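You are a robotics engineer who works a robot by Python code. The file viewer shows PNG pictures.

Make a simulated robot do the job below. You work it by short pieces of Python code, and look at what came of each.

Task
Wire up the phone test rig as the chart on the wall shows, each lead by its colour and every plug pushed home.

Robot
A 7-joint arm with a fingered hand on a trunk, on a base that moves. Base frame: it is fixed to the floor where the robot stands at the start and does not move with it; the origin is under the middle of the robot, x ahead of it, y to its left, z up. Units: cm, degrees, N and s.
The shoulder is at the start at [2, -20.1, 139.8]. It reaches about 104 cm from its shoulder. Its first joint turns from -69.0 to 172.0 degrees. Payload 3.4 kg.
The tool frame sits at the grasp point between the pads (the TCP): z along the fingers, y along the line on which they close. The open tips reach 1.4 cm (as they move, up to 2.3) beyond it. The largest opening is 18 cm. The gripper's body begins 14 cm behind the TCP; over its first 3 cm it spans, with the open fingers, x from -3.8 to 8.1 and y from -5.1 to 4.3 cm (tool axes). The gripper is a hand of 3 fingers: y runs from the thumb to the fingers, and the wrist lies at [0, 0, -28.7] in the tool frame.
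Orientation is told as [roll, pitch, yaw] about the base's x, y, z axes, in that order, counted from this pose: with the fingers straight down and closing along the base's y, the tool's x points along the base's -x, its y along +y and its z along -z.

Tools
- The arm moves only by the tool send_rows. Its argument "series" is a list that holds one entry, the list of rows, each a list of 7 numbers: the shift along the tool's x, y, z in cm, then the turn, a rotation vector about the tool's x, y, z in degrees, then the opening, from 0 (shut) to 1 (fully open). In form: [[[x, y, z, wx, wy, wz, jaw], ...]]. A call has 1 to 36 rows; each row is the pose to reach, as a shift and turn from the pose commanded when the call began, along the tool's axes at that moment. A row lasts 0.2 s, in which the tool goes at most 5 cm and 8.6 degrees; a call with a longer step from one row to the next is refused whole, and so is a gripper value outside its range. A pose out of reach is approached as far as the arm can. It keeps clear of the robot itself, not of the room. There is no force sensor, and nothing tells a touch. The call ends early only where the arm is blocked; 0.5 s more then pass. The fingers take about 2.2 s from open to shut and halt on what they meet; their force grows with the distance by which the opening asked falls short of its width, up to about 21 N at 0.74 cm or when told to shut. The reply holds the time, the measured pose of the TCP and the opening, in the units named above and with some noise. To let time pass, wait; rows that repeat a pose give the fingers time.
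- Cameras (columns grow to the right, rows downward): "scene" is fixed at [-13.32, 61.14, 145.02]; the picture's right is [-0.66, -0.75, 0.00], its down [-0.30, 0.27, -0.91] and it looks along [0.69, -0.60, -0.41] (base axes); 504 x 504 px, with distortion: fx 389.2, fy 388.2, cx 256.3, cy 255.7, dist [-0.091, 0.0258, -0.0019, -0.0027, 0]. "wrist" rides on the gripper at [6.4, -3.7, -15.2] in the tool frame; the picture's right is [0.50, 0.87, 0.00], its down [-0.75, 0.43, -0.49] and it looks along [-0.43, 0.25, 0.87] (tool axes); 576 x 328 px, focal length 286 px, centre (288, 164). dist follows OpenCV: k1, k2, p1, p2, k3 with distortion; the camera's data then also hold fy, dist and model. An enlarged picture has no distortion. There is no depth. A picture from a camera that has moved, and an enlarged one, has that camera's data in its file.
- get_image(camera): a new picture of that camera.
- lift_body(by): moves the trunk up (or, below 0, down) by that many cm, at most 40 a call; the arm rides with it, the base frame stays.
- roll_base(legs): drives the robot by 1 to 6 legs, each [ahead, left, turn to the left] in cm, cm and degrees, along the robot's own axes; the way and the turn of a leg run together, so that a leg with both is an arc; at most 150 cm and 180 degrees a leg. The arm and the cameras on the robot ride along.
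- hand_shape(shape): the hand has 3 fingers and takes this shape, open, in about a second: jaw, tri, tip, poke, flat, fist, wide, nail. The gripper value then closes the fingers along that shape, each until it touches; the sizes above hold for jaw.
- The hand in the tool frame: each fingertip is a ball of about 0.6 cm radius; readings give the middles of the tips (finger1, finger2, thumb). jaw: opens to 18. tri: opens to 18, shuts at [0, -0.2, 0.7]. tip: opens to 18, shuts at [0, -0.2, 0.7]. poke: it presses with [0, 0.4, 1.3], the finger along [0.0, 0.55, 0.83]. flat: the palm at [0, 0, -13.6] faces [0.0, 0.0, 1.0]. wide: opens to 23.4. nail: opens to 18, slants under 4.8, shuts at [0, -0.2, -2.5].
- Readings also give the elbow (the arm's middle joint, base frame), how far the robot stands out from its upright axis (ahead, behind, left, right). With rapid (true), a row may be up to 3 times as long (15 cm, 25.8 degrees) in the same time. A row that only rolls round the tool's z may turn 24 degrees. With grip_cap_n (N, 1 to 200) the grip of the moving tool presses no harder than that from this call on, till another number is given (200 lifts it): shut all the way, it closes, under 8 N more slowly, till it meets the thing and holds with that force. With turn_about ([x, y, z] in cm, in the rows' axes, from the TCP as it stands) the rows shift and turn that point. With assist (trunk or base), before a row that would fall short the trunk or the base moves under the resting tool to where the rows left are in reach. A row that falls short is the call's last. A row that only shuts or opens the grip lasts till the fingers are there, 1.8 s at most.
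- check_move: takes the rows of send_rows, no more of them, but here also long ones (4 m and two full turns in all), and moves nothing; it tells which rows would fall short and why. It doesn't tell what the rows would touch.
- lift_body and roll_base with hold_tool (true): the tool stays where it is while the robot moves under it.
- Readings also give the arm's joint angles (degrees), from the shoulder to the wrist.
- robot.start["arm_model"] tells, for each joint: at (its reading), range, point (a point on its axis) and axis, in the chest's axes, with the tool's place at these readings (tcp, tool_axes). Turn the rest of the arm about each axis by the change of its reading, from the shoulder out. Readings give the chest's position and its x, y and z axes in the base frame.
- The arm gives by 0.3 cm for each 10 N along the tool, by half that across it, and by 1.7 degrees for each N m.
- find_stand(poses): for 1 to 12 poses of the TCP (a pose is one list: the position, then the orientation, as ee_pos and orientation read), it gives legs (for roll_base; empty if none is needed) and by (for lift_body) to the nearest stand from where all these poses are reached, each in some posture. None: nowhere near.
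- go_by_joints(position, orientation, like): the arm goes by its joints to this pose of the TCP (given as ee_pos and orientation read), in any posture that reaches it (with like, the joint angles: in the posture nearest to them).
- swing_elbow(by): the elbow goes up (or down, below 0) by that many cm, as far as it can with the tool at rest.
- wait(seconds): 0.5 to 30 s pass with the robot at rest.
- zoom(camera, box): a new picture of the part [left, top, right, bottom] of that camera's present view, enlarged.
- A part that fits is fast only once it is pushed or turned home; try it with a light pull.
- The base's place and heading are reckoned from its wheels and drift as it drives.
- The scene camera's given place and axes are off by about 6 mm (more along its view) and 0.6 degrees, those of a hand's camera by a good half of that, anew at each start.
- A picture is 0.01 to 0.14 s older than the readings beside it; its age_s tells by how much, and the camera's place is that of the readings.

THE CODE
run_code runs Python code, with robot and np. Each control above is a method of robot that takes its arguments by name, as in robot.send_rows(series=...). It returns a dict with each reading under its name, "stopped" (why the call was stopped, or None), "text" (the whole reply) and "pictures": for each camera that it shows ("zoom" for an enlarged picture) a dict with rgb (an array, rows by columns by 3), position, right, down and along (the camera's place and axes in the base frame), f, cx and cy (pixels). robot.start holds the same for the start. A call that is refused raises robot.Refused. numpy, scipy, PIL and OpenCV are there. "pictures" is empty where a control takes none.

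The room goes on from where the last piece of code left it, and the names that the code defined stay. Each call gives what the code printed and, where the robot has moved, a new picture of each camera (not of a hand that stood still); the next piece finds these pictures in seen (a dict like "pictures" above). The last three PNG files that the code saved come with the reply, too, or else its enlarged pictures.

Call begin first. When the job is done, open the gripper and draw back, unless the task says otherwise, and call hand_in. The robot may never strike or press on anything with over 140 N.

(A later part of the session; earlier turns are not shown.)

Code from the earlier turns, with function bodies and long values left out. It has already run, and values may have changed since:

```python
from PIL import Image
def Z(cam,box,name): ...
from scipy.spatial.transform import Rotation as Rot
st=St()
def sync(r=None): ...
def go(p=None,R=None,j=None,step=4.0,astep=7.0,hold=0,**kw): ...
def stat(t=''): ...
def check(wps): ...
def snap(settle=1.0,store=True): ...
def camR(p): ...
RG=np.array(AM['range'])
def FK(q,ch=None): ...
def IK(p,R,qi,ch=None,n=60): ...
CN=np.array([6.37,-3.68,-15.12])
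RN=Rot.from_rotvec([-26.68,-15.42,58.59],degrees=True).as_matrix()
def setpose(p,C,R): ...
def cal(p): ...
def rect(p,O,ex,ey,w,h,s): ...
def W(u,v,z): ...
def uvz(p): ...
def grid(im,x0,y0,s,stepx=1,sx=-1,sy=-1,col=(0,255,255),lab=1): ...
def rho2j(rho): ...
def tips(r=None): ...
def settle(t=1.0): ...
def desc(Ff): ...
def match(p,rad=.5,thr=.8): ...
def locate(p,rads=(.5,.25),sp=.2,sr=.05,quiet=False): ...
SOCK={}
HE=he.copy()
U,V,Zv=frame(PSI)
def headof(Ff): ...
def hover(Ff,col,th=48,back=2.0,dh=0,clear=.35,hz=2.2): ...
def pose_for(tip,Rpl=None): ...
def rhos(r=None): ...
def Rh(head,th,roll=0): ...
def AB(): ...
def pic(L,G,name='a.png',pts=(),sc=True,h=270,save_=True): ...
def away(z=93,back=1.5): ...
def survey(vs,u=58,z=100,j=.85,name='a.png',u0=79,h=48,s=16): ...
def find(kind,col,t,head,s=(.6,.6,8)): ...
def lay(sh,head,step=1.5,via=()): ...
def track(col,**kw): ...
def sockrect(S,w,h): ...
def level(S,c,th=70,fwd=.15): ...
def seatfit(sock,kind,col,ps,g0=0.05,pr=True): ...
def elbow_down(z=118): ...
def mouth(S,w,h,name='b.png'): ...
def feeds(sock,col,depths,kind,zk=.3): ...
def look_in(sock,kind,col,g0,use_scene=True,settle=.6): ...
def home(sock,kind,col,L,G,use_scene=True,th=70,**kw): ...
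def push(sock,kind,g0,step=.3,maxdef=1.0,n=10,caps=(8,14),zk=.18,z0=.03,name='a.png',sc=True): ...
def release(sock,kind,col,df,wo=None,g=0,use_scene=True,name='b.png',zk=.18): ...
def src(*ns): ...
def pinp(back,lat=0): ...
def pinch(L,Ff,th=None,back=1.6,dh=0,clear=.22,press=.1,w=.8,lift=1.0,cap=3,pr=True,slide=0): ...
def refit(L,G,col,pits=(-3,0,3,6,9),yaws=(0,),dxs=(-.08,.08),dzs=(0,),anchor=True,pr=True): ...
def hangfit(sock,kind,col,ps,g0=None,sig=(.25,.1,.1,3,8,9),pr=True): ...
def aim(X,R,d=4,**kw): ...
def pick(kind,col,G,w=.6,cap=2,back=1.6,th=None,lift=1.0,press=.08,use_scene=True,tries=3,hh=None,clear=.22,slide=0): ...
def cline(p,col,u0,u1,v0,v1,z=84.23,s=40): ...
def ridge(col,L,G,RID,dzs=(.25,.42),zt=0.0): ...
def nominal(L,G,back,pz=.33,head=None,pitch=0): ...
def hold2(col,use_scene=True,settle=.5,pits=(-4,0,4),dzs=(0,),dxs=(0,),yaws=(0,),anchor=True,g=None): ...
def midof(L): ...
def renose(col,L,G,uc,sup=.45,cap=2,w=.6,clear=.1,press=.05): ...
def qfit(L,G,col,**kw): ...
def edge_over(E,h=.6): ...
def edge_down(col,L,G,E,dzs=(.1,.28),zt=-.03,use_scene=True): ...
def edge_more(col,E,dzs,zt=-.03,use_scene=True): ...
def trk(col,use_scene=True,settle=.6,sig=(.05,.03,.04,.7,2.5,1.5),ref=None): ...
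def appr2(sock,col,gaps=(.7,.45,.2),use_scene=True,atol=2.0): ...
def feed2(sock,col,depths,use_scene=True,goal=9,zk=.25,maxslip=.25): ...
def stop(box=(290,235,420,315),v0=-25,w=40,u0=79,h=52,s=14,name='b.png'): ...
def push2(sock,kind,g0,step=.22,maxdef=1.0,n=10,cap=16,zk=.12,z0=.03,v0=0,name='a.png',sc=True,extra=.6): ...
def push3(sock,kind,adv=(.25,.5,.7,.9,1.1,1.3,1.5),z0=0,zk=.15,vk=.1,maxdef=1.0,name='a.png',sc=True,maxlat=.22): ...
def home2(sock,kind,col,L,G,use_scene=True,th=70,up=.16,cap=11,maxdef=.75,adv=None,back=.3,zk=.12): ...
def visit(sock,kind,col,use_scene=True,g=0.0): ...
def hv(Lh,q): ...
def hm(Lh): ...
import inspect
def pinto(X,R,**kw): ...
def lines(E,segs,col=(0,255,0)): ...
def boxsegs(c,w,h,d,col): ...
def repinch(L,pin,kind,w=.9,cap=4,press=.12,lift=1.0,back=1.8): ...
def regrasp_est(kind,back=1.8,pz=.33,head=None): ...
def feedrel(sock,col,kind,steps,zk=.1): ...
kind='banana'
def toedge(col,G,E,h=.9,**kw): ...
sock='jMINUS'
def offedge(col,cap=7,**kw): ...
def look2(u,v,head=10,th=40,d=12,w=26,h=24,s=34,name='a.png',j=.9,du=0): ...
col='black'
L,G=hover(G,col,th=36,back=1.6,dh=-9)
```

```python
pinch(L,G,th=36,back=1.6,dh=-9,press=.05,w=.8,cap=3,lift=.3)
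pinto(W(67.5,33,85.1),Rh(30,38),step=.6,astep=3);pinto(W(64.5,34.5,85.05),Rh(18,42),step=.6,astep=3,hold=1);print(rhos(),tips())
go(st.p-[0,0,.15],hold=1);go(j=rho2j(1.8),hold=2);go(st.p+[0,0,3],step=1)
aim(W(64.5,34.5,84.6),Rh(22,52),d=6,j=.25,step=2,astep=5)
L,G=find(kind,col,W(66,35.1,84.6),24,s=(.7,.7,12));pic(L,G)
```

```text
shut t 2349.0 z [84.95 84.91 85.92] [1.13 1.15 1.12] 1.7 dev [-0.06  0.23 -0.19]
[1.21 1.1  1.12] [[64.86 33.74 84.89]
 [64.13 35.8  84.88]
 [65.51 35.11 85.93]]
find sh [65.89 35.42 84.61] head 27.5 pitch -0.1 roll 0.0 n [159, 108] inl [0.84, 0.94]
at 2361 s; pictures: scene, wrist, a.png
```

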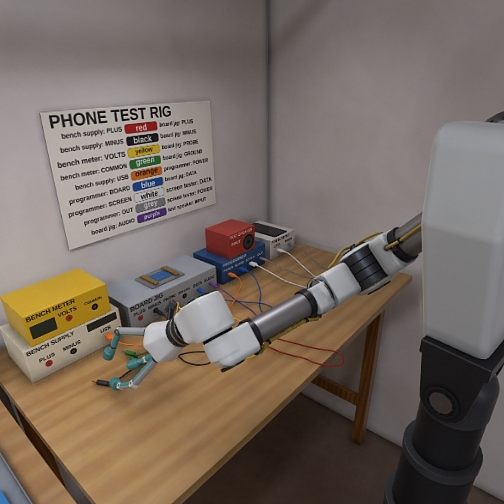

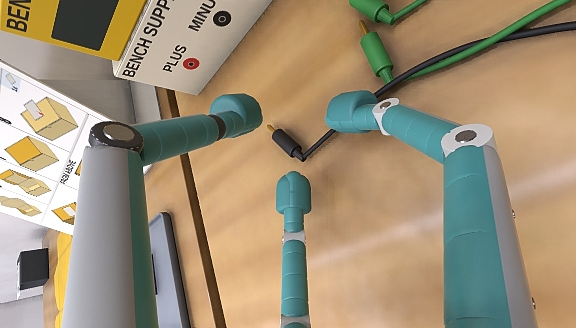

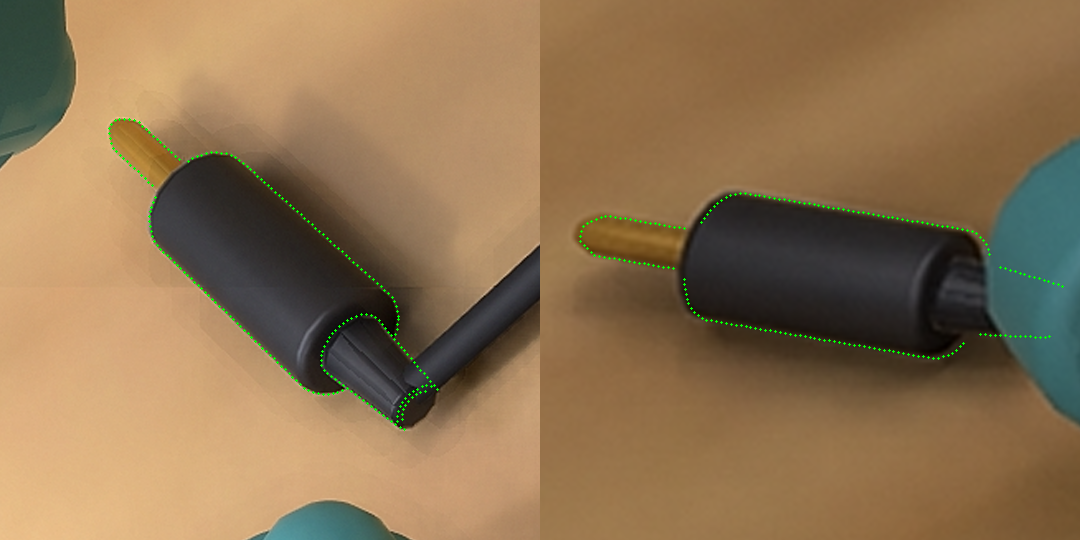

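```python
L,G=pick(kind,col,G,back=1.7,w=.8,cap=2,tries=3,press=.12,th=53);G=qfit(L,G,col,pits=(0,3),dzs=(0,-.15));print(desc(G));pic(L,G);stat()
```

```text
hover sh [65.89 35.41 84.61] head 27.7 pitch -0.3 roll 0.0 n [184] inl [0.94] sd [0.02 0.01 0.02 0.01 0.29 0.15]
 shut t 2372.3 z [84.74 84.73 86.03] [1.19 1.2  1.05] 1.32 dev [-0.19  0.1  -0.27]
hand sh [66.03 35.63 85.42] head 30.6 pitch -5.6 roll 0.6 n [80, 29] inl [0.78, 0.76] tip [67.29 36.37 85.27] pinch [-1.84 -0.08  0.19] dtip [ 0.17  0.23 -0.26] drot [0.  5.2 3. ]
pin [-1.9  -0.11  0.27]
sh [66.08 35.66 85.39] head 29.8 pitch -4.0 roll 0.5 n [83, 48] inl [0.89, 0.79] sd [0.02 0.01 0.01 0.01 0.39 0.28]
 t 2373.8 pos [58.58, 43.59, 86.84] dev [-0.05  0.16 -0.1 ] [0.13 0.16 0.15] w 1.32 elb [27.7, -3.64, 108.76] q [45.2, -3.3, -92.3, 71.7, -3.7, -47.0, -109.7]
at 2374 s; pictures: scene, wrist, a.png
```

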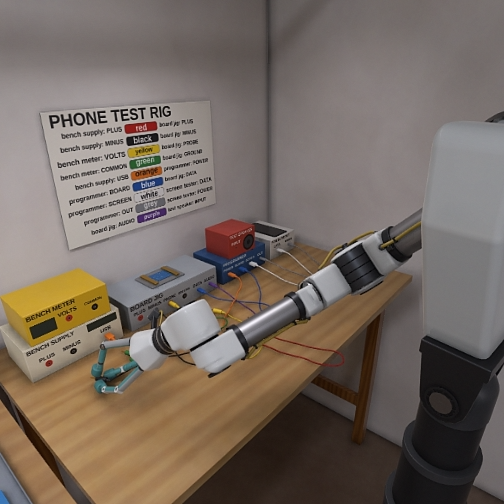

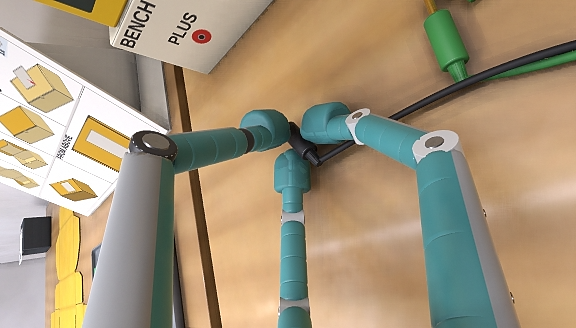

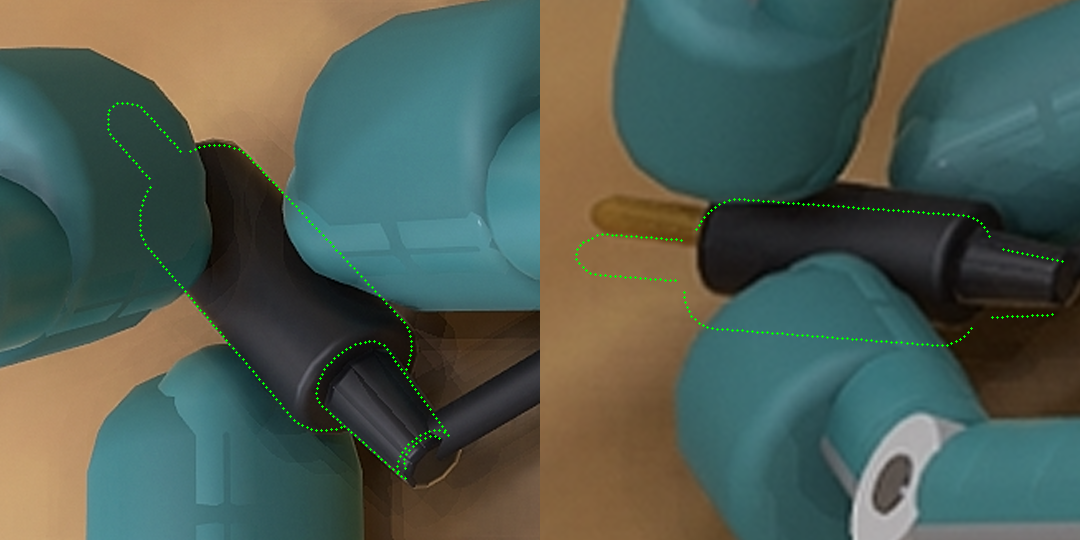

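```python
G=refit(L,G,col,pits=(2,5),yaws=(-3,0),dxs=(.15,0),dzs=(-.2,-.05));pic(L,G)
```

```text
196 sh [65.99 35.48 85.69] head 28.3 pitch -0.1 roll 0.5 n [100, 57] inl [0.82, 1.0]
195 sh [65.99 35.48 85.69] head 28.3 pitch -0.1 roll 0.5 n [100, 57] inl [0.81, 1.0]
181 sh [66.06 35.6  85.5 ] head 28.3 pitch -1.0 roll 0.5 n [104, 50] inl [0.91, 0.86]
177 sh [66.07 35.6  85.49] head 28.3 pitch -1.0 roll 0.4 n [97, 49] inl [0.96, 0.86]
176 sh [66.   35.49 85.66] head 27.5 pitch 1.4 roll 0.5 n [87, 61] inl [0.84, 0.84]
pin [-1.71 -0.04  0.09]
at 2374 s; pictures: a.png
```

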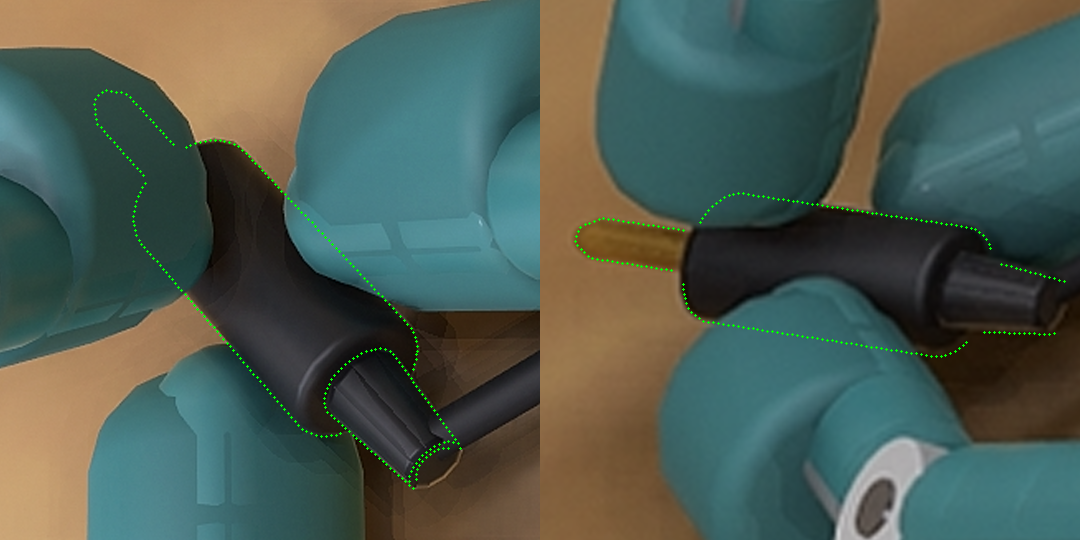

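```python
go(st.p-[0,0,1.17],step=.3,hold=1);go(grip_cap_n=6,hold=3);print(tips(),rhos())
go(st.p+[0,0,1.5],step=.4,hold=1);L,G=hold2(col,pits=(-3,0,3),dzs=(0,.1),dxs=(0,));pic(L,G)
```

```text
[[65.09 33.84 84.66]
 [64.08 35.76 84.73]
 [65.11 35.07 85.72]] [1.13 1.2  0.74]
pin [-1.82 -0.05  0.21]
   sh [65.97 35.54 85.69] head 28.8 pitch -2.9 roll 0.5 n [100, 60] inl [0.77, 1.0] tip [67.25 36.25 85.61] [1.26 1.17 0.95]
at 2379 s; pictures: scene, wrist, a.png
```

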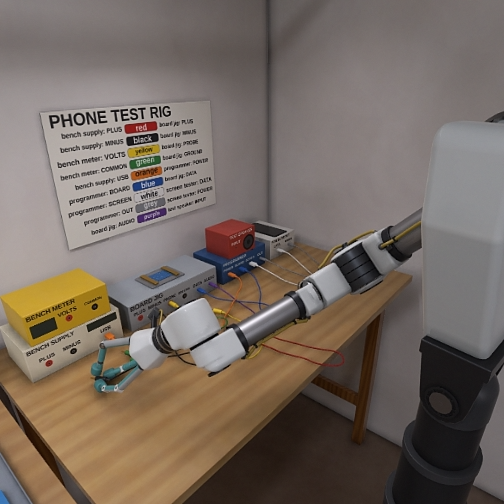

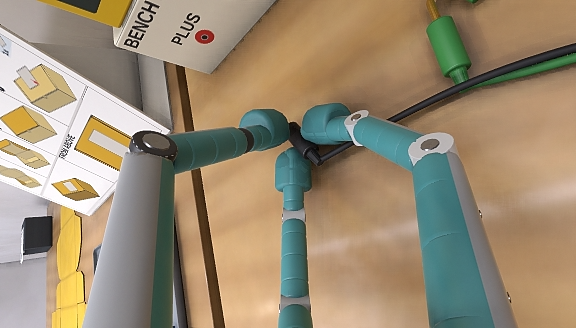

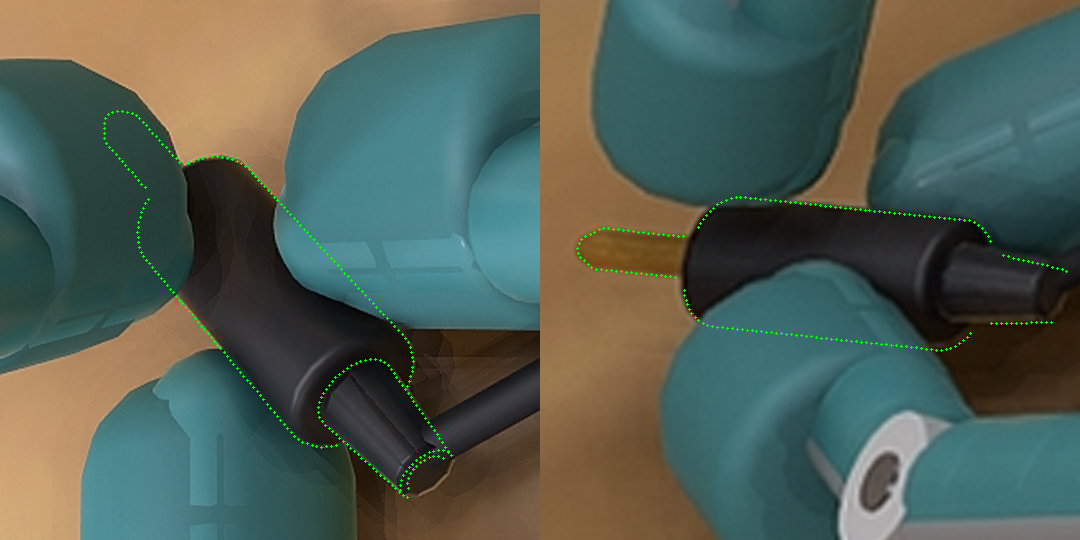

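```python
sock='uMINUS';S=SOCK[sock]
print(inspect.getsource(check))
wps=[(*pose_for(t),st.j) for t in (S-5*U,S+1.5*U)];print(check(wps))
```

```text
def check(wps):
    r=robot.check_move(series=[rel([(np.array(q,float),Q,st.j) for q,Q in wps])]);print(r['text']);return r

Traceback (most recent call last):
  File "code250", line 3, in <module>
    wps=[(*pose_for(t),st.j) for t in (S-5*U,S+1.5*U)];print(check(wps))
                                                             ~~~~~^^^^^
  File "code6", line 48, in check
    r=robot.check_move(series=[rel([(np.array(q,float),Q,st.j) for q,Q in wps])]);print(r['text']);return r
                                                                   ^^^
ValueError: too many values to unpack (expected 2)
at 2379 s; pictures: none, as the robot has not moved
```

```python
R70=Rh(0,70)
r=check([pose_for(t) for t in (S-5*U,S+1.5*U)]+[(S-3.5*U-R70@[0,0,.71],R70),(S-1.5*U-R70@[0,0,.71],R70)])
```

```text
would fall short: row 2, 3, 4 (row 2: joint 2 at its end (1 is at the shoulder); short by 6.5 cm and 0.0 degrees; the last pose is in reach with the trunk moved by -15.0 cm; with assist the robot looks for a place from which the rows are in reach)
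fingertips at the last pose, as now bent (base frame): [[69.7, 44.7, 86.3], [69.4, 46.8, 86.3], [70.0, 45.9, 87.9]]
at 2379 s; pictures: scene, wrist
```

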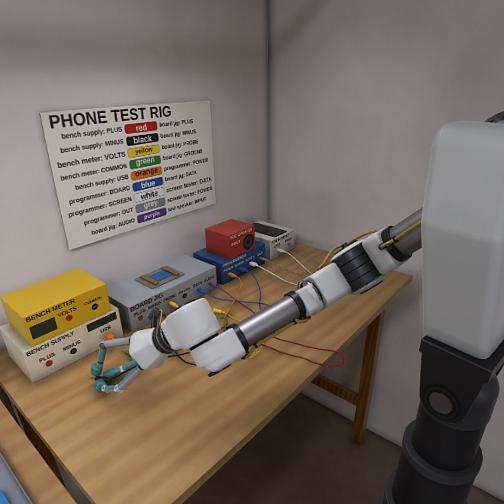

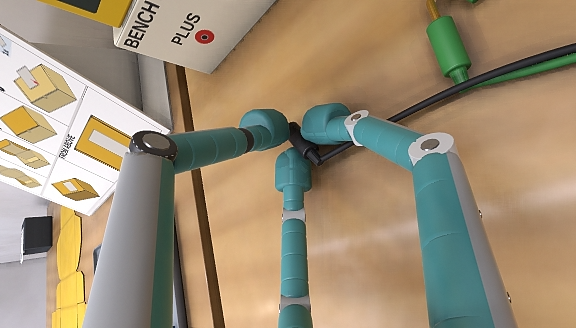

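```python
lay(W(68.5,38,84.6),28,step=.7);go(st.p+[0,0,4],step=2)
print(st.r['text'])
```

```text
clock: 2386.3
ee_pos: [60.28, 46.49, 91.92]
orientation: [-55.5, 0.3, 125.6]
gripper_width: 2.29
shape: jaw
fingertips: [[1.59, 0.87, 0.74], [-1.61, 0.82, 0.66], [0.02, -1.79, 0.64]]
joint angles: [48.6, -6.9, -91.1, 70.8, -2.5, -49.2, -110.4]
elbow: [29.17, -1.09, 110.44]
joints allow a turn about the tool's z of: [320.0, -120.0]
trunk travel left (down, up): [-46.3, 7.9]
robot x, y, heading: [-1.57, 11.07, 0.1]
stands out: [64.2, 27.7, 38.1, 27.0]
chest position: [-0.92, 10.91, 135.88]
chest axes: [[1.0, 0.0006, -0.0061], [-0.0006, 1.0, 0.0007], [0.0061, -0.0007, 1.0]]
at 2386 s; pictures: scene, wrist
```

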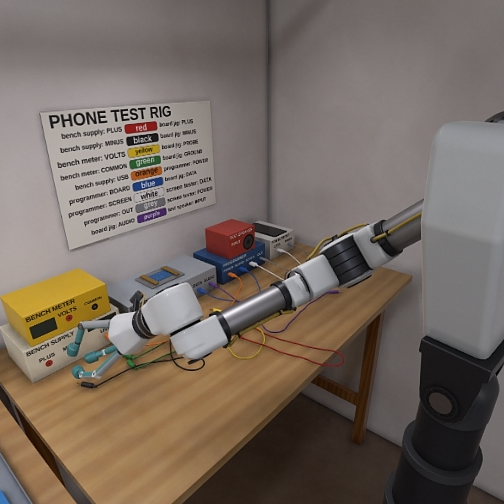

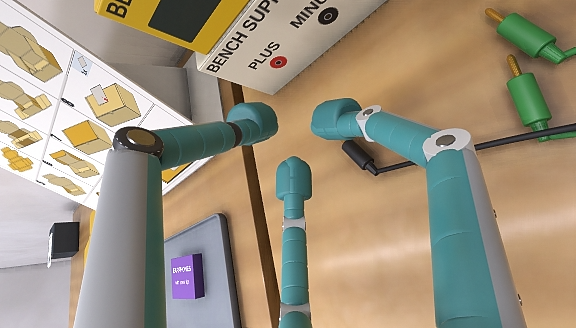

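```python
ch0=np.array(st.r['chest position']);qc=np.array(st.r['joint angles'])
def marg(p,R,ch,yaw=0):
    Rz_=Rot.from_euler('z',-yaw,degrees=True).as_matrix();p=ch+Rz_@(p-ch);R=Rz_@R
    best=None
    for d in(-30,-15,0,15,30):
        q,e=IK(p,R,qc+[0,0,d,0,0,0,0],ch)
        if e<.05:
            m=min((q-RG[:,0]).min(),(RG[:,1]-q).min());el=FK(q,ch)[2][3]
            if best is None or m>best[0]: best=(round(m),q.round(0).tolist(),round(el[2]))
    return best
def tp_(S,back,th): R=Rh(0,th);return S-back*U-R@[0,0,.71],R
for dv,du,dz,yaw in((0,0,0,0),(0,0,-12,0),(10,0,0,0),(13,0,0,0),(13,0,-8,0),(10,0,0,10),(0,0,0,20),(15,0,0,0)):
    ch=ch0+dv*V+du*U+dz*Zv;print((dv,du,dz,yaw))
    for s_,b,th in(('uPLUS',1,55),('uPLUS',1.5,70),('mVOLTS',1,55),('mVOLTS',1.5,70),('INPUT',1.5,70)):
        print('   ',s_,th,marg(*tp_(SOCK[s_],b,th),ch,yaw))
```

```text
(0, 0, 0, 0)
    uPLUS 55 None
    uPLUS 70 None
    mVOLTS 55 (1, [59.0, -22.0, -95.0, 46.0, 6.0, -61.0, -92.0], 118)
    mVOLTS 70 (1, [52.0, -22.0, -98.0, 43.0, -18.0, -59.0, -77.0], 114)
    INPUT 70 (65, [46.0, 46.0, -80.0, 79.0, -34.0, -27.0, -71.0], 116)
(0, 0, -12, 0)
    uPLUS 55 None
    uPLUS 70 None
    mVOLTS 55 (4, [69.0, -19.0, -89.0, 61.0, 14.0, -73.0, -98.0], 111)
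    mVOLTS 70 (6, [62.0, -17.0, -93.0, 62.0, -8.0, -71.0, -88.0], 107)
    INPUT 70 (49, [67.0, 54.0, -96.0, 95.0, -14.0, -34.0, -78.0], 114)
(10, 0, 0, 0)
    uPLUS 55 (0, [52.0, -23.0, -99.0, 35.0, -0.0, -50.0, -86.0], 114)
    uPLUS 70 None
    mVOLTS 55 (18, [60.0, -5.0, -94.0, 68.0, 6.0, -66.0, -92.0], 117)
    mVOLTS 70 (19, [53.0, -4.0, -96.0, 64.0, -19.0, -63.0, -80.0], 113)
    INPUT 70 (69, [34.0, 46.0, -56.0, 71.0, -34.0, -10.0, -83.0], 113)
(13, 0, 0, 0)
    uPLUS 55 (7, [53.0, -16.0, -98.0, 44.0, -1.0, -53.0, -87.0], 114)
    uPLUS 70 (6, [46.0, -17.0, -100.0, 35.0, -28.0, -51.0, -67.0], 111)
    mVOLTS 55 (22, [60.0, -1.0, -94.0, 72.0, 6.0, -66.0, -92.0], 117)
    mVOLTS 70 (23, [53.0, 0.0, -96.0, 68.0, -19.0, -63.0, -80.0], 113)
    INPUT 70 (67, [31.0, 44.0, -48.0, 70.0, -19.0, -8.0, -103.0], 112)
(13, 0, -8, 0)
    uPLUS 55 (11, [59.0, -12.0, -95.0, 59.0, 5.0, -64.0, -92.0], 108)
    uPLUS 70 (12, [52.0, -11.0, -97.0, 55.0, -20.0, -62.0, -78.0], 105)
    mVOLTS 55 (24, [66.0, 1.0, -91.0, 81.0, 12.0, -73.0, -96.0], 112)
    mVOLTS 70 (25, [59.0, 2.0, -94.0, 79.0, -12.0, -70.0, -86.0], 108)
    INPUT 70 (65, [50.0, 57.0, -74.0, 79.0, -25.0, -13.0, -78.0], 113)
(10, 0, 0, 10)
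    uPLUS 55 (14, [54.0, -9.0, -95.0, 48.0, -1.0, -59.0, -84.0], 113)
    uPLUS 70 (12, [48.0, -11.0, -97.0, 40.0, -25.0, -58.0, -67.0], 110)
    mVOLTS 55 (30, [60.0, 7.0, -92.0, 76.0, 5.0, -71.0, -89.0], 116)
    mVOLTS 70 (29, [54.0, 6.0, -94.0, 72.0, -18.0, -69.0, -78.0], 113)
    INPUT 70 (70, [38.0, 64.0, -71.0, 74.0, -59.0, -17.0, -39.0], 121)
(0, 0, 0, 20)
    uPLUS 55 (4, [55.0, -19.0, -94.0, 27.0, 3.0, -54.0, -81.0], 115)
    uPLUS 70 None
    mVOLTS 55 (26, [60.0, 3.0, -89.0, 67.0, 6.0, -74.0, -86.0], 117)
    mVOLTS 70 (25, [54.0, 2.0, -92.0, 63.0, -16.0, -73.0, -76.0], 113)
    INPUT 70 (54, [41.0, 71.0, -85.0, 90.0, -41.0, -38.0, -48.0], 125)
(15, 0, 0, 0)
    uPLUS 55 (10, [53.0, -13.0, -97.0, 49.0, -1.0, -55.0, -87.0], 113)
    uPLUS 70 (10, [47.0, -13.0, -99.0, 41.0, -28.0, -53.0, -68.0], 110)
    mVOLTS 55 (25, [61.0, 2.0, -94.0, 75.0, 6.0, -65.0, -92.0], 117)
    mVOLTS 70 (26, [54.0, 3.0, -96.0, 71.0, -19.0, -63.0, -80.0], 113)
    INPUT 70 (66, [31.0, 45.0, -48.0, 68.0, -17.0, -5.0, -105.0], 112)
at 2386 s; pictures: none, as the robot has not moved
```

```python
go(W(58,30,100),Rh(25,35),j=.6,step=3,astep=6)
go(W(36,30,108),Rh(40,0),j=.9,step=3,astep=6);stat()
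```

```text
 t 2390.2 pos [31.14, 35.15, 107.63] dev [-0.09  0.21 -0.37] [-0.22  0.06  0.2 ] w 16.17 elb [38.16, -0.8, 131.72] q [84.2, -8.0, -85.1, 109.7, 86.2, -97.6, -111.3]
at 2390 s; pictures: scene, wrist
```

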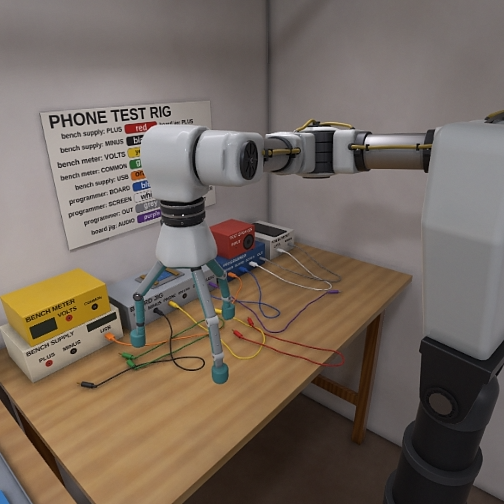

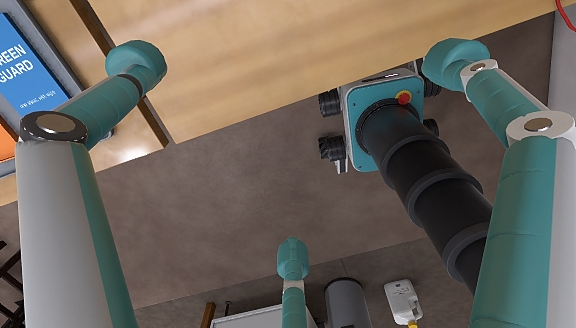

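```python
go(W(58,18,102),Rh(10,45),j=.9,step=3,astep=6);stat();elbow_down(112)
def calview(v,z=93,u=66,th=62,head=0,rads=(.5,.25),sp=.5,sr=.3):
    go(W(u,v,z),Rh(head,th),j=.9,step=3,astep=6);b=snap(1.3,False);q=cal(b);q2=locate(q,rads=rads,sp=sp,sr=sr,quiet=True)
    Ms=match(q2,.25);d=uvz(q2['position']-q['position']);r=Rot.from_matrix(camR(q2)@camR(q).T).as_rotvec(degrees=True)
    q3=locate(q,quiet=True,sr=.04)
    print(v,'n',len(Ms),'free shift',d,'rot',r,'| tight shift',uvz(q3['position']-q['position']));return q,q2,Ms
B0=[calview(v,z=96) for v in (20,8,-6)]
```

```text
t 2392.7 pos [54.64, 26.42, 101.74] dev [-0.11  0.14 -0.26] [-0.32 -0.    0.4 ] w 16.17 elb [36.97, -15.95, 124.26] q [74.4, 15.0, -104.9, 116.0, 22.0, -80.9, -86.1]
elbow t 2395.3 pos [54.66, 26.43, 101.71] dev [0. 0. 0.] [0. 0. 0.] w 16.17 elb [30.63, -14.65, 112.15] q [51.6, 12.8, -83.7, 113.8, 10.2, -89.0, -107.5]
20 n 256 free shift [-0.01  0.04  0.01] rot [-0.06 -0.    0.07] | tight shift [-0.02  0.04  0.01]
8 n 274 free shift [0.1  0.01 0.07] rot [-0.01  0.07  0.02] | tight shift [0.09 0.02 0.05]
-6 n 225 free shift [0.01 0.1  0.01] rot [-0.08  0.   -0.01] | tight shift [ 0.02  0.09 -0.  ]
at 2404 s; pictures: scene, wrist
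```

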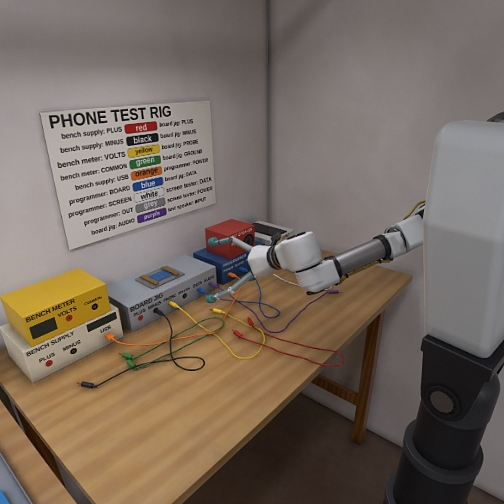

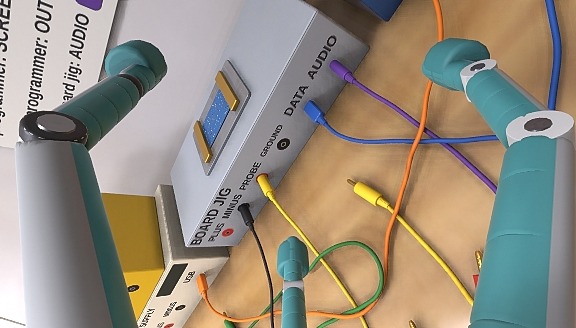

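```python
go(W(56,-4,106),Rh(0,55),j=.3,step=3)
r=robot.roll_base(legs=[[-2.2,12.9,0],[0,0,8.2]]);print(r['text']);sync(robot.wait(seconds=1.5));print(uvz(st.p))
```

```text
clock: 2409.1
ee_pos: [53.85, 27.28, 106.26]
orientation: [-54.9, 1.0, 106.8]
gripper_width: 5.37
shape: jaw
fingertips: [[2.93, 1.72, 0.7], [-2.91, 1.76, 0.72], [0.07, -3.3, 0.75]]
joint angles: [51.8, 46.2, -84.8, 134.0, 1.1, -80.8, -98.5]
elbow: [27.43, -17.45, 117.93]
trunk travel left (down, up): [-46.3, 7.9]
robot x, y, heading: [-3.38, 24.14, 8.2]
stands out: [60.8, 28.7, 25.7, 50.6]
chest position: [-3.62, 26.61, 135.82]
chest axes: [[0.9894, 0.145, -0.005], [-0.145, 0.9893, -0.0185], [0.0023, 0.019, 0.9998]]
[ 57.35  20.7  106.44]
at 2411 s; pictures: scene, wrist
```

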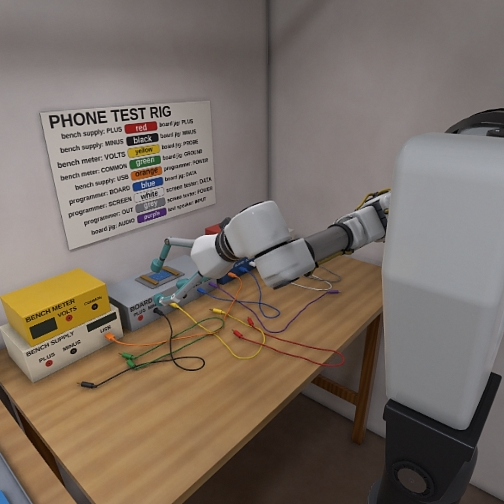

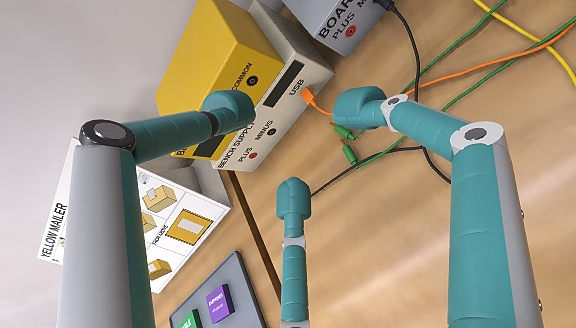

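```python
for k in range(3):
    r=robot.wait(seconds=2.5);print(uvz(np.array(r['ee_pos'])),r['chest position'],r['chest axes'][2],r['robot x, y, heading'])
r=robot.lift_body(by=-6,hold_tool=True);print(r['stopped'])
for k in range(2):
    r=robot.wait(seconds=2);print(uvz(np.array(r['ee_pos'])),r['chest position'],r['chest axes'][2])
sync(r);go(hold=2);stat()
```

```text
[ 57.37  19.28 106.34] [-3.37, 24.71, 135.99] [0.0057, 0.0016, 1.0] [-3.17, 24.44, 8.4]
[ 57.4   18.09 106.16] [-3.22, 23.65, 135.94] [0.0064, -0.0041, 1.0] [-3.8, 24.01, 8.5]
[ 57.42  17.62 106.35] [-3.15, 23.46, 135.93] [0.0062, -0.004, 1.0] [-4.24, 24.06, 8.7]
None
[ 57.27  17.73 106.3 ] [-2.8, 23.72, 129.85] [0.0169, -0.0014, 0.9999]
[ 57.26  17.72 106.29] [-2.8, 23.72, 129.85] [0.0169, -0.0014, 0.9999]
 t 2424.3 pos [54.06, 25.9, 106.29] dev [0. 0. 0.] [ 0.1   0.03 -0.  ] w 5.37 elb [30.35, -15.7, 113.81] q [58.2, 43.8, -81.0, 138.8, 9.6, -88.9, -100.9]
at 2424 s; pictures: scene, wrist
```

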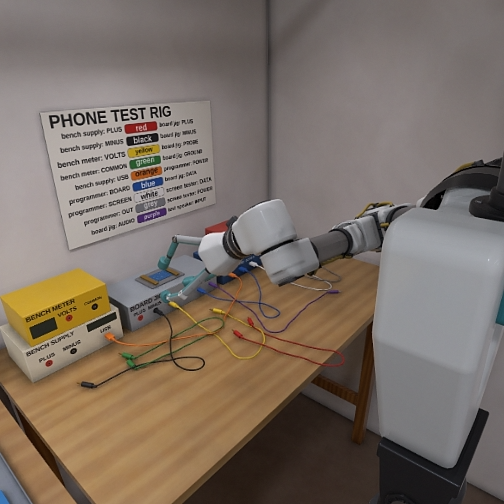

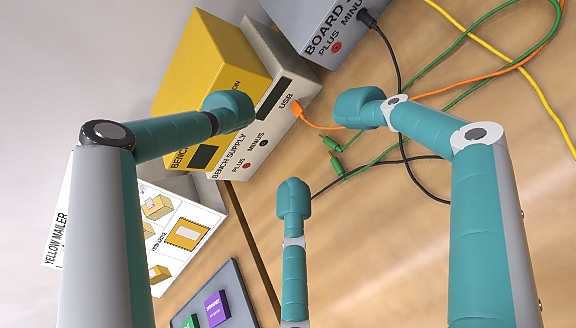

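```python
print(st.r['robot x, y, heading'])
go(W(62,20,100),Rh(0,60),j=.9,step=3);elbow_down(108)
B1=[calview(v,z=96,rads=(2.0,.8,.4,.25),sp=2,sr=1.5) for v in (28,20,8,-6)];stat();print(st.r['robot x, y, heading'],st.r['chest axes'])
```

```text
[-4.25, 24.08, 8.7]
28 n 207 free shift [-0.07 -0.15 -0.08] rot [-0.01 -0.04  0.  ] | tight shift [-0.06 -0.15 -0.07]
20 n 255 free shift [-0.07 -0.05 -0.02] rot [-0.02 -0.09 -0.05] | tight shift [-0.05 -0.06 -0.01]
8 n 276 free shift [-0.03 -0.09 -0.04] rot [-0.02 -0.01 -0.05] | tight shift [-0.02 -0.1  -0.04]
-6 n 219 free shift [-0.12 -0.07 -0.  ] rot [-0.03 -0.04 -0.08] | tight shift [-0.09 -0.08 -0.  ]
 t 2436.2 pos [66.31, 3.83, 95.99] dev [ 0.14  0.12 -0.01] [ 0.08  0.11 -0.2 ] w 16.43 elb [19.61, -27.28, 117.65] q [47.4, 67.5, -82.0, 115.6, -10.9, -48.2, -85.9]
[-4.24, 24.08, 8.7] [[0.9893, 0.145, -0.0158], [-0.1449, 0.9894, 0.0052], [0.0164, -0.0029, 0.9999]]
at 2436 s; pictures: scene, wrist
```

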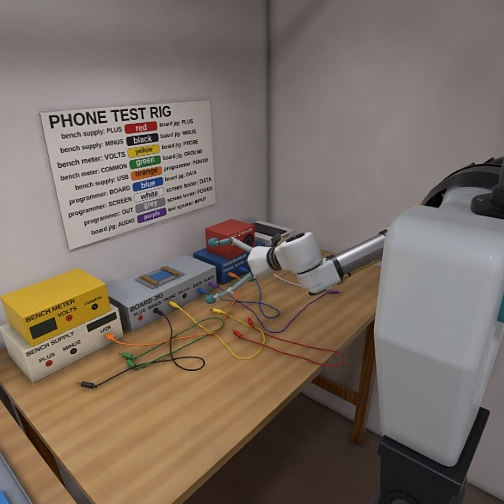

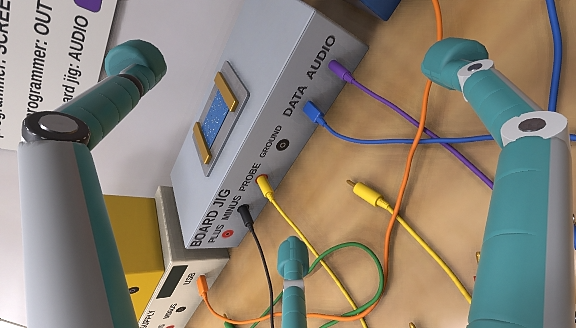

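```python
ODO=W(-.07,-.09,-.03)-W(0,0,0)
def cal(p):
    R=camR(p);C=np.array(p['position'])
    if 'tp' in p:
        C=(C+p['tp']+p['tR']@CN)/2;R=Rot.from_matrix(np.array([R,p['tR']@RN])).mean().as_matrix()
    return setpose(p,C+R@HE[:3]+ODO,R@Rot.from_rotvec(HE[3:],degrees=True).as_matrix())
print(ODO,W(0,0,0))
go(W(60,-4,103),Rh(0,45),step=3)
P=survey([-4,10,24,32],u=56,z=104,j=.9,s=19,h=42);stat()
```

```text
[-0.06 -0.1  -0.03] [0. 0. 0.]
 t 2448.1 pos [50.81, 39.79, 104.02] dev [ 0.09 -0.05  0.02] [ 0.01 -0.1  -0.1 ] w 16.44 elb [39.26, 1.99, 121.76] q [78.7, 16.8, -85.2, 118.9, 50.1, -101.4, -83.7]
at 2448 s; pictures: scene, wrist, a.png
```

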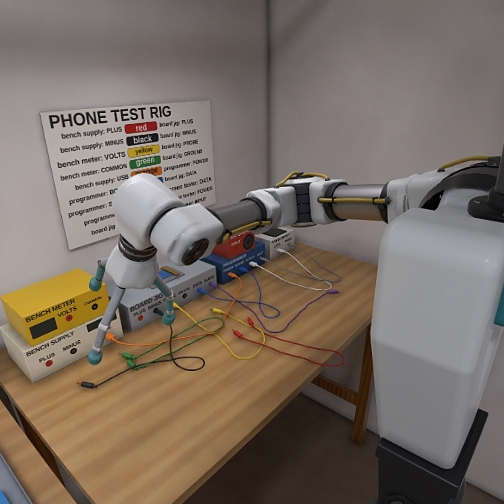

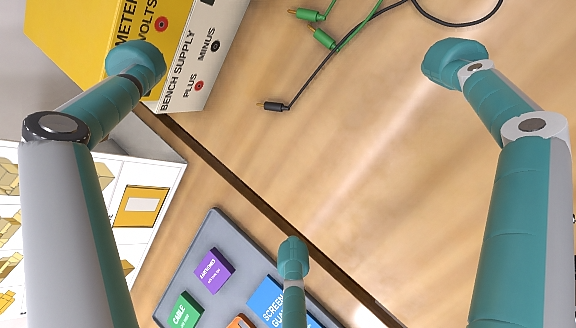

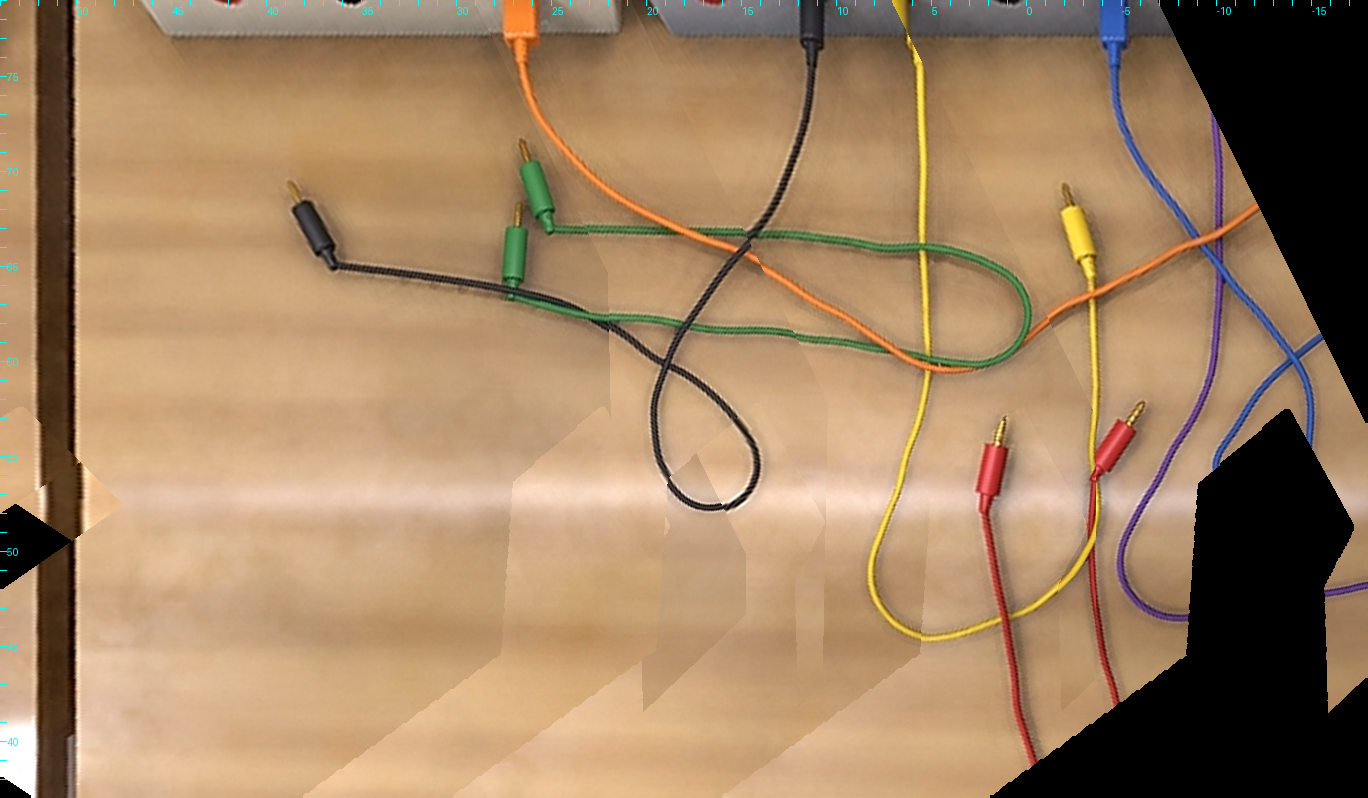

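```python
col='green'
go(W(60,28,98),Rh(0,42),j=.3,step=2.5,astep=5);elbow_down(110)
aim(W(65.6,27.1,84.6),Rh(0,44),d=6,j=.25,step=2,astep=5);stat()
L,G=find(kind,col,W(67.1,27.0,84.6),-3,s=(.4,.3,6));pic(L,G,'b.png')
L,G=hover(G,col,th=44,back=1.6);pic(L,G,sc=False);print(tips())
```

```text
elbow t 2452.1 pos [55.38, 36.51, 98.0] dev [0. 0. 0.] [0. 0. 0.] w 5.31 elb [34.57, -1.55, 111.17] q [59.9, 21.3, -83.2, 117.6, 19.4, -98.0, -93.8]
 t 2453.7 pos [58.41, 33.55, 89.33] dev [-0.08 -0.19 -0.06] [-0.13  0.18 -0.1 ] w 4.51 elb [32.73, -4.9, 108.49] q [54.7, 25.8, -88.0, 109.8, 10.9, -84.7, -93.1]
find sh [66.75 26.8  84.61] head -4.3 pitch -0.1 roll -0.0 n [167, 39] inl [0.95, 0.9]
hover sh [66.75 26.79 84.61] head -4.2 pitch -0.2 roll 0.0 n [195] inl [0.91] sd [0.01 0.01 0.02 0.01 0.32 0.17]
[[64.9  25.07 86.95]
 [65.14 28.31 86.96]
 [66.97 26.63 88.79]]
at 2458 s; pictures: scene, wrist, b.png, a.png
```

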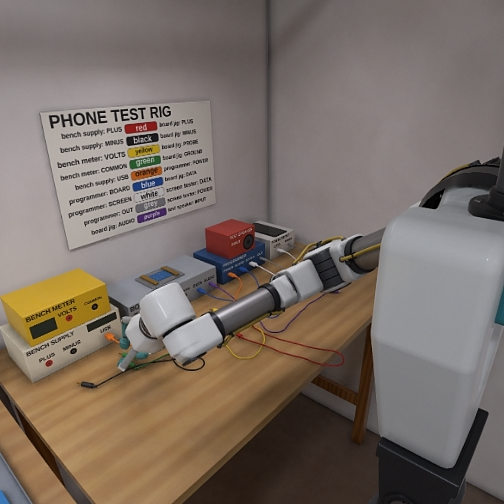

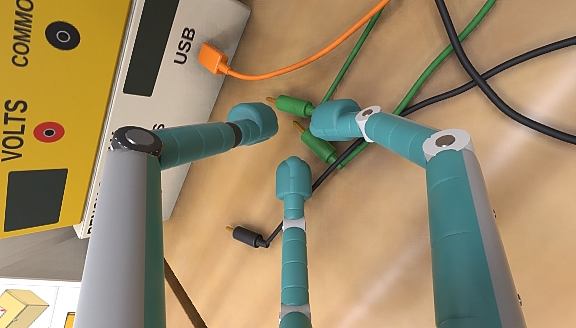

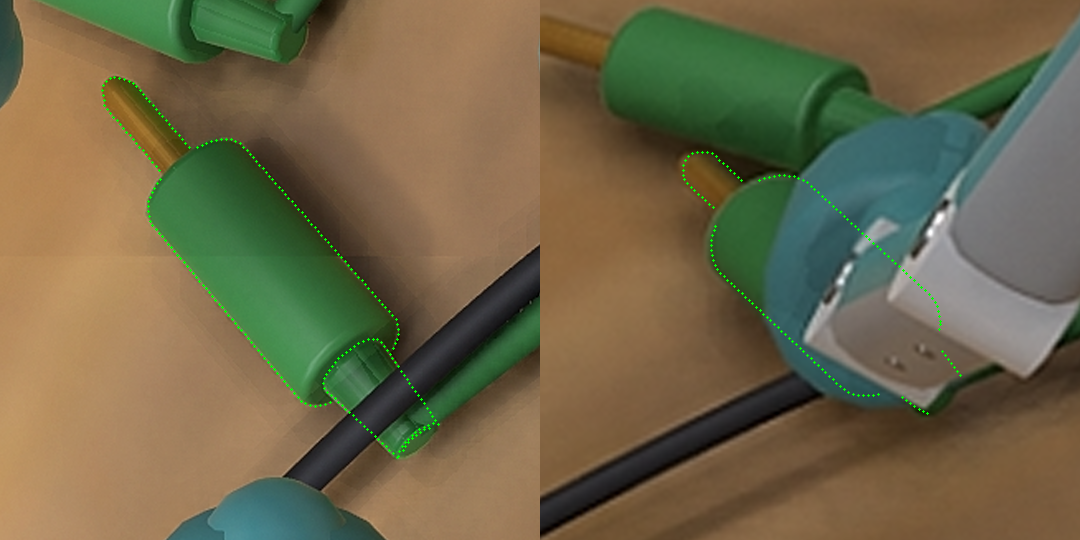

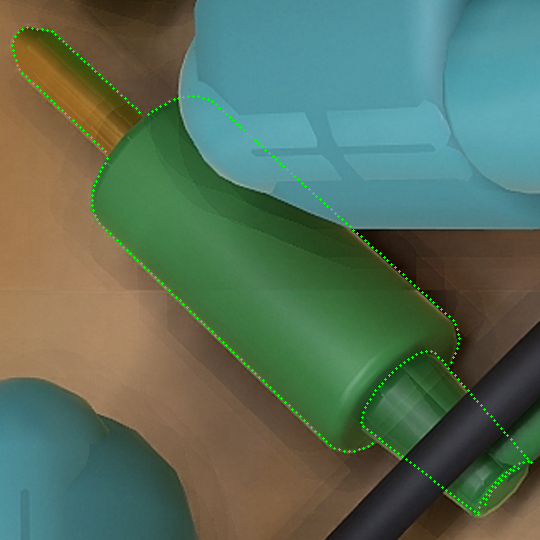

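```python
def lowtip(R):
    ft=np.array(st.r['fingertips']);w=ft@R.T;k=np.argsort(w[:,2])[:2];return ft[k].mean(0)
def sweep(pts,head=0,th=24,z=84.82,j=0.0,step=.6,over=3.5):
    R=Rh(head,th);p=st.p.copy();p[2]=max(p[2],z+over);go(p,step=1.5)
    go(j=j,hold=2);m=lowtip(R);X=W(*pts[0],z)
    go(X+[0,0,over]-R@m,R,step=2,astep=5);go(X+[0,0,1.2]-R@m,step=1,hold=2);settle(.6)
    dz=tips()[AB(),2].min()-(z+1.2);go(st.p-[0,0,1.2+dz],step=.5,hold=1);print('down',tips().round(2).tolist())
    for a,b in zip(pts[:-1],pts[1:]): go(st.p+W(b[0]-a[0],b[1]-a[1],0),step=step)
    go(hold=1);print('end',tips().round(2).tolist());d=W(pts[-1][0]-pts[-2][0],pts[-1][1]-pts[-2][1],0);go(st.p-.4*d/np.linalg.norm(d)+[0,0,.5],step=.5);go(st.p+[0,0,over],step=1.5)
sweep([(66.6,31.4),(61.2,31.6)])
aim(W(65.6,27.1,84.6),Rh(0,48),d=6,j=.25,step=2,astep=5)
L,G=find(kind,col,G['t'],headof(G),s=(.5,.5,10));pic(L,G,'b.png')
```

```text
down [[66.74, 30.85, 84.75], [66.56, 31.76, 84.83], [67.31, 31.2, 85.16]]
end [[61.47, 30.97, 84.7], [61.47, 31.74, 84.86], [62.04, 31.33, 85.12]]
find sh [64.21 27.09 84.61] head -1.9 pitch 0.3 roll -0.0 n [142, 30] inl [0.87, 0.97]
at 2472 s; pictures: scene, wrist, b.png
```

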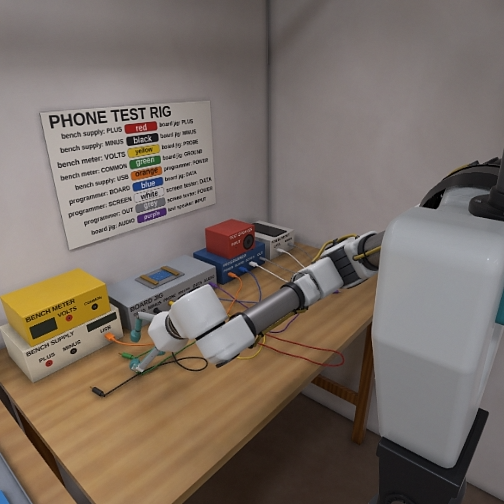

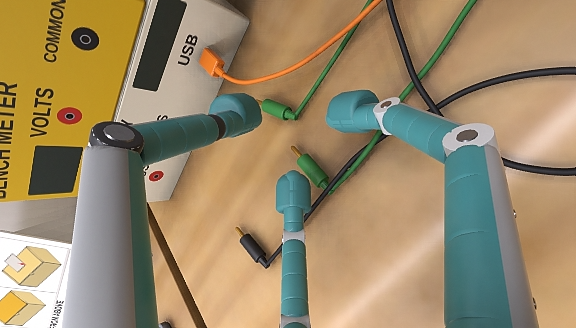

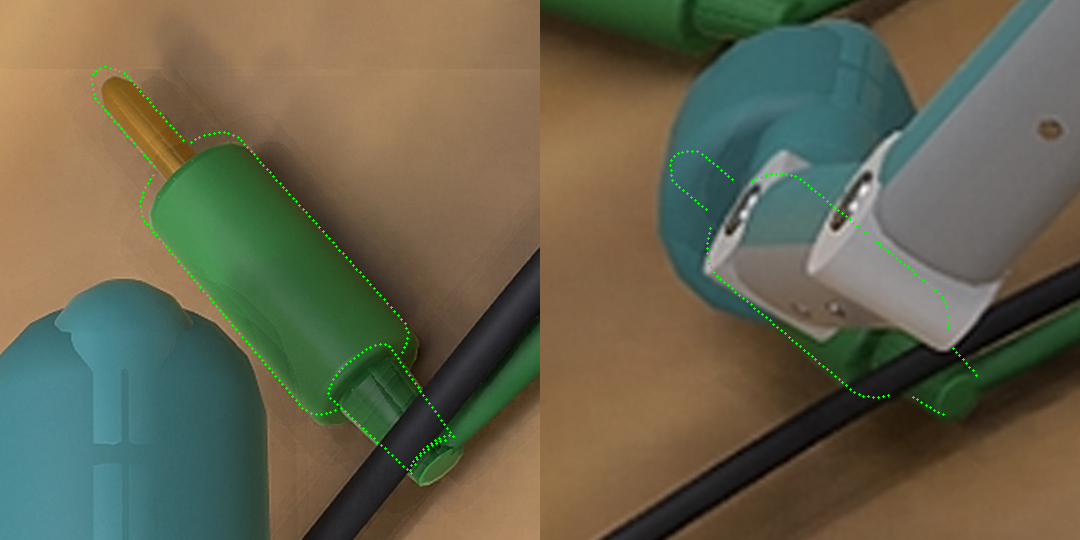

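```python
aim(W(68.6,25.5,84.6),Rh(15,46),d=6,j=.25,step=2,astep=5)
L,G=find(kind,col,W(70.1,26.0,84.6),20,s=(.4,.3,6));pic(L,G,'b.png')
L,G=hover(G,col,th=47,back=1.7);pic(L,G,sc=False);print(tips())
```

```text
find sh [70.1  26.14 84.6 ] head 18.1 pitch -0.0 roll -0.0 n [171, 95] inl [0.91, 0.99]
hover sh [70.09 26.13 84.61] head 18.2 pitch -0.2 roll 0.0 n [210] inl [0.89] sd [0.01 0.01 0.02 0.01 0.3  0.16]
[[69.02 24.   86.9 ]
 [68.04 27.05 86.96]
 [70.38 26.14 88.86]]
at 2478 s; pictures: scene, wrist, b.png, a.png
```

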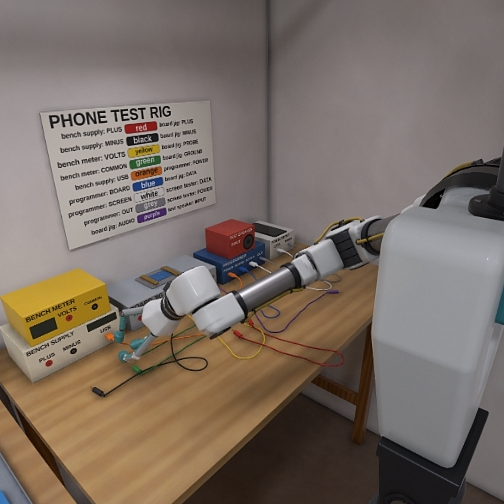

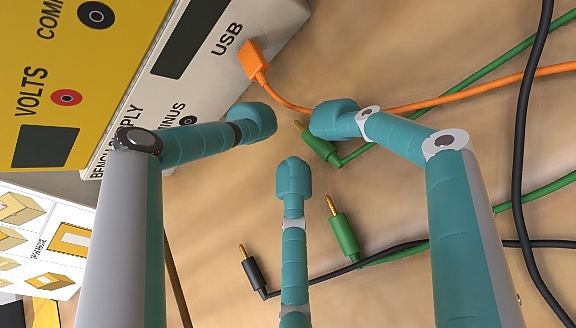

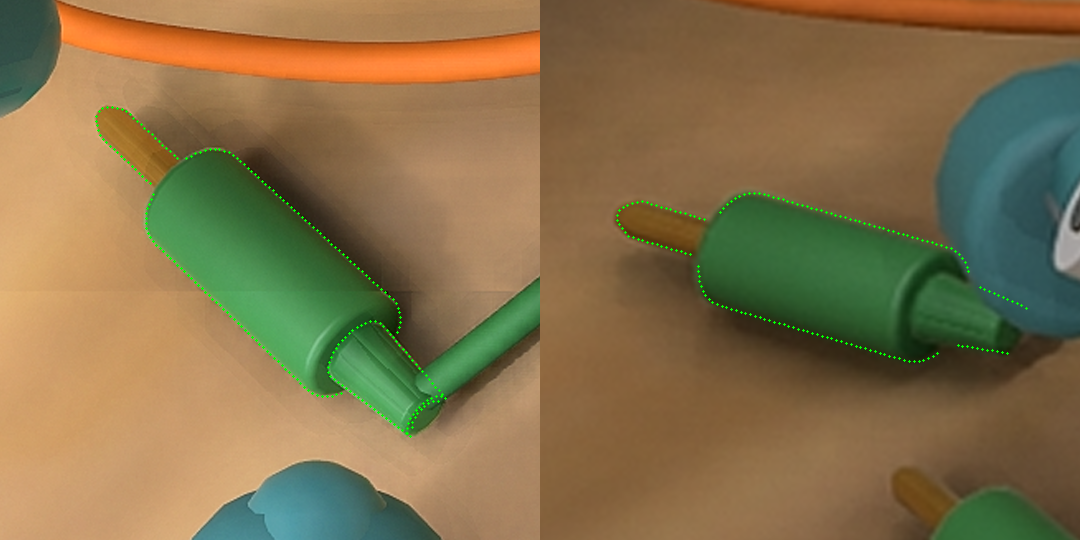

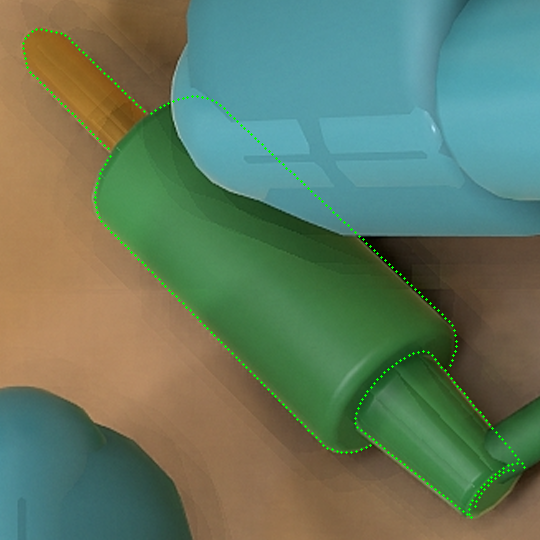

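```python
pinch(L,G,th=47,back=1.7,press=.14,w=.8,cap=2.5,lift=1.0)
L,G=hold2(col,pits=(0,4),dzs=(-.1,.05),dxs=(0,),yaws=(0,));pic(L,G)
```

```text
shut t 2486.3 z [84.83 84.86 86.08] [1.13 1.2  1.15] 1.48 dev [ 0.   -0.03  0.01]
pin [-1.6   0.05  0.24]
   sh [70.12 26.09 85.72] head 16.9 pitch 0.6 roll 0.0 n [105, 44] inl [0.88, 0.98] tip [71.52 26.52 85.73] [1.13 1.2  1.15]
at 2492 s; pictures: scene, wrist, a.png
```

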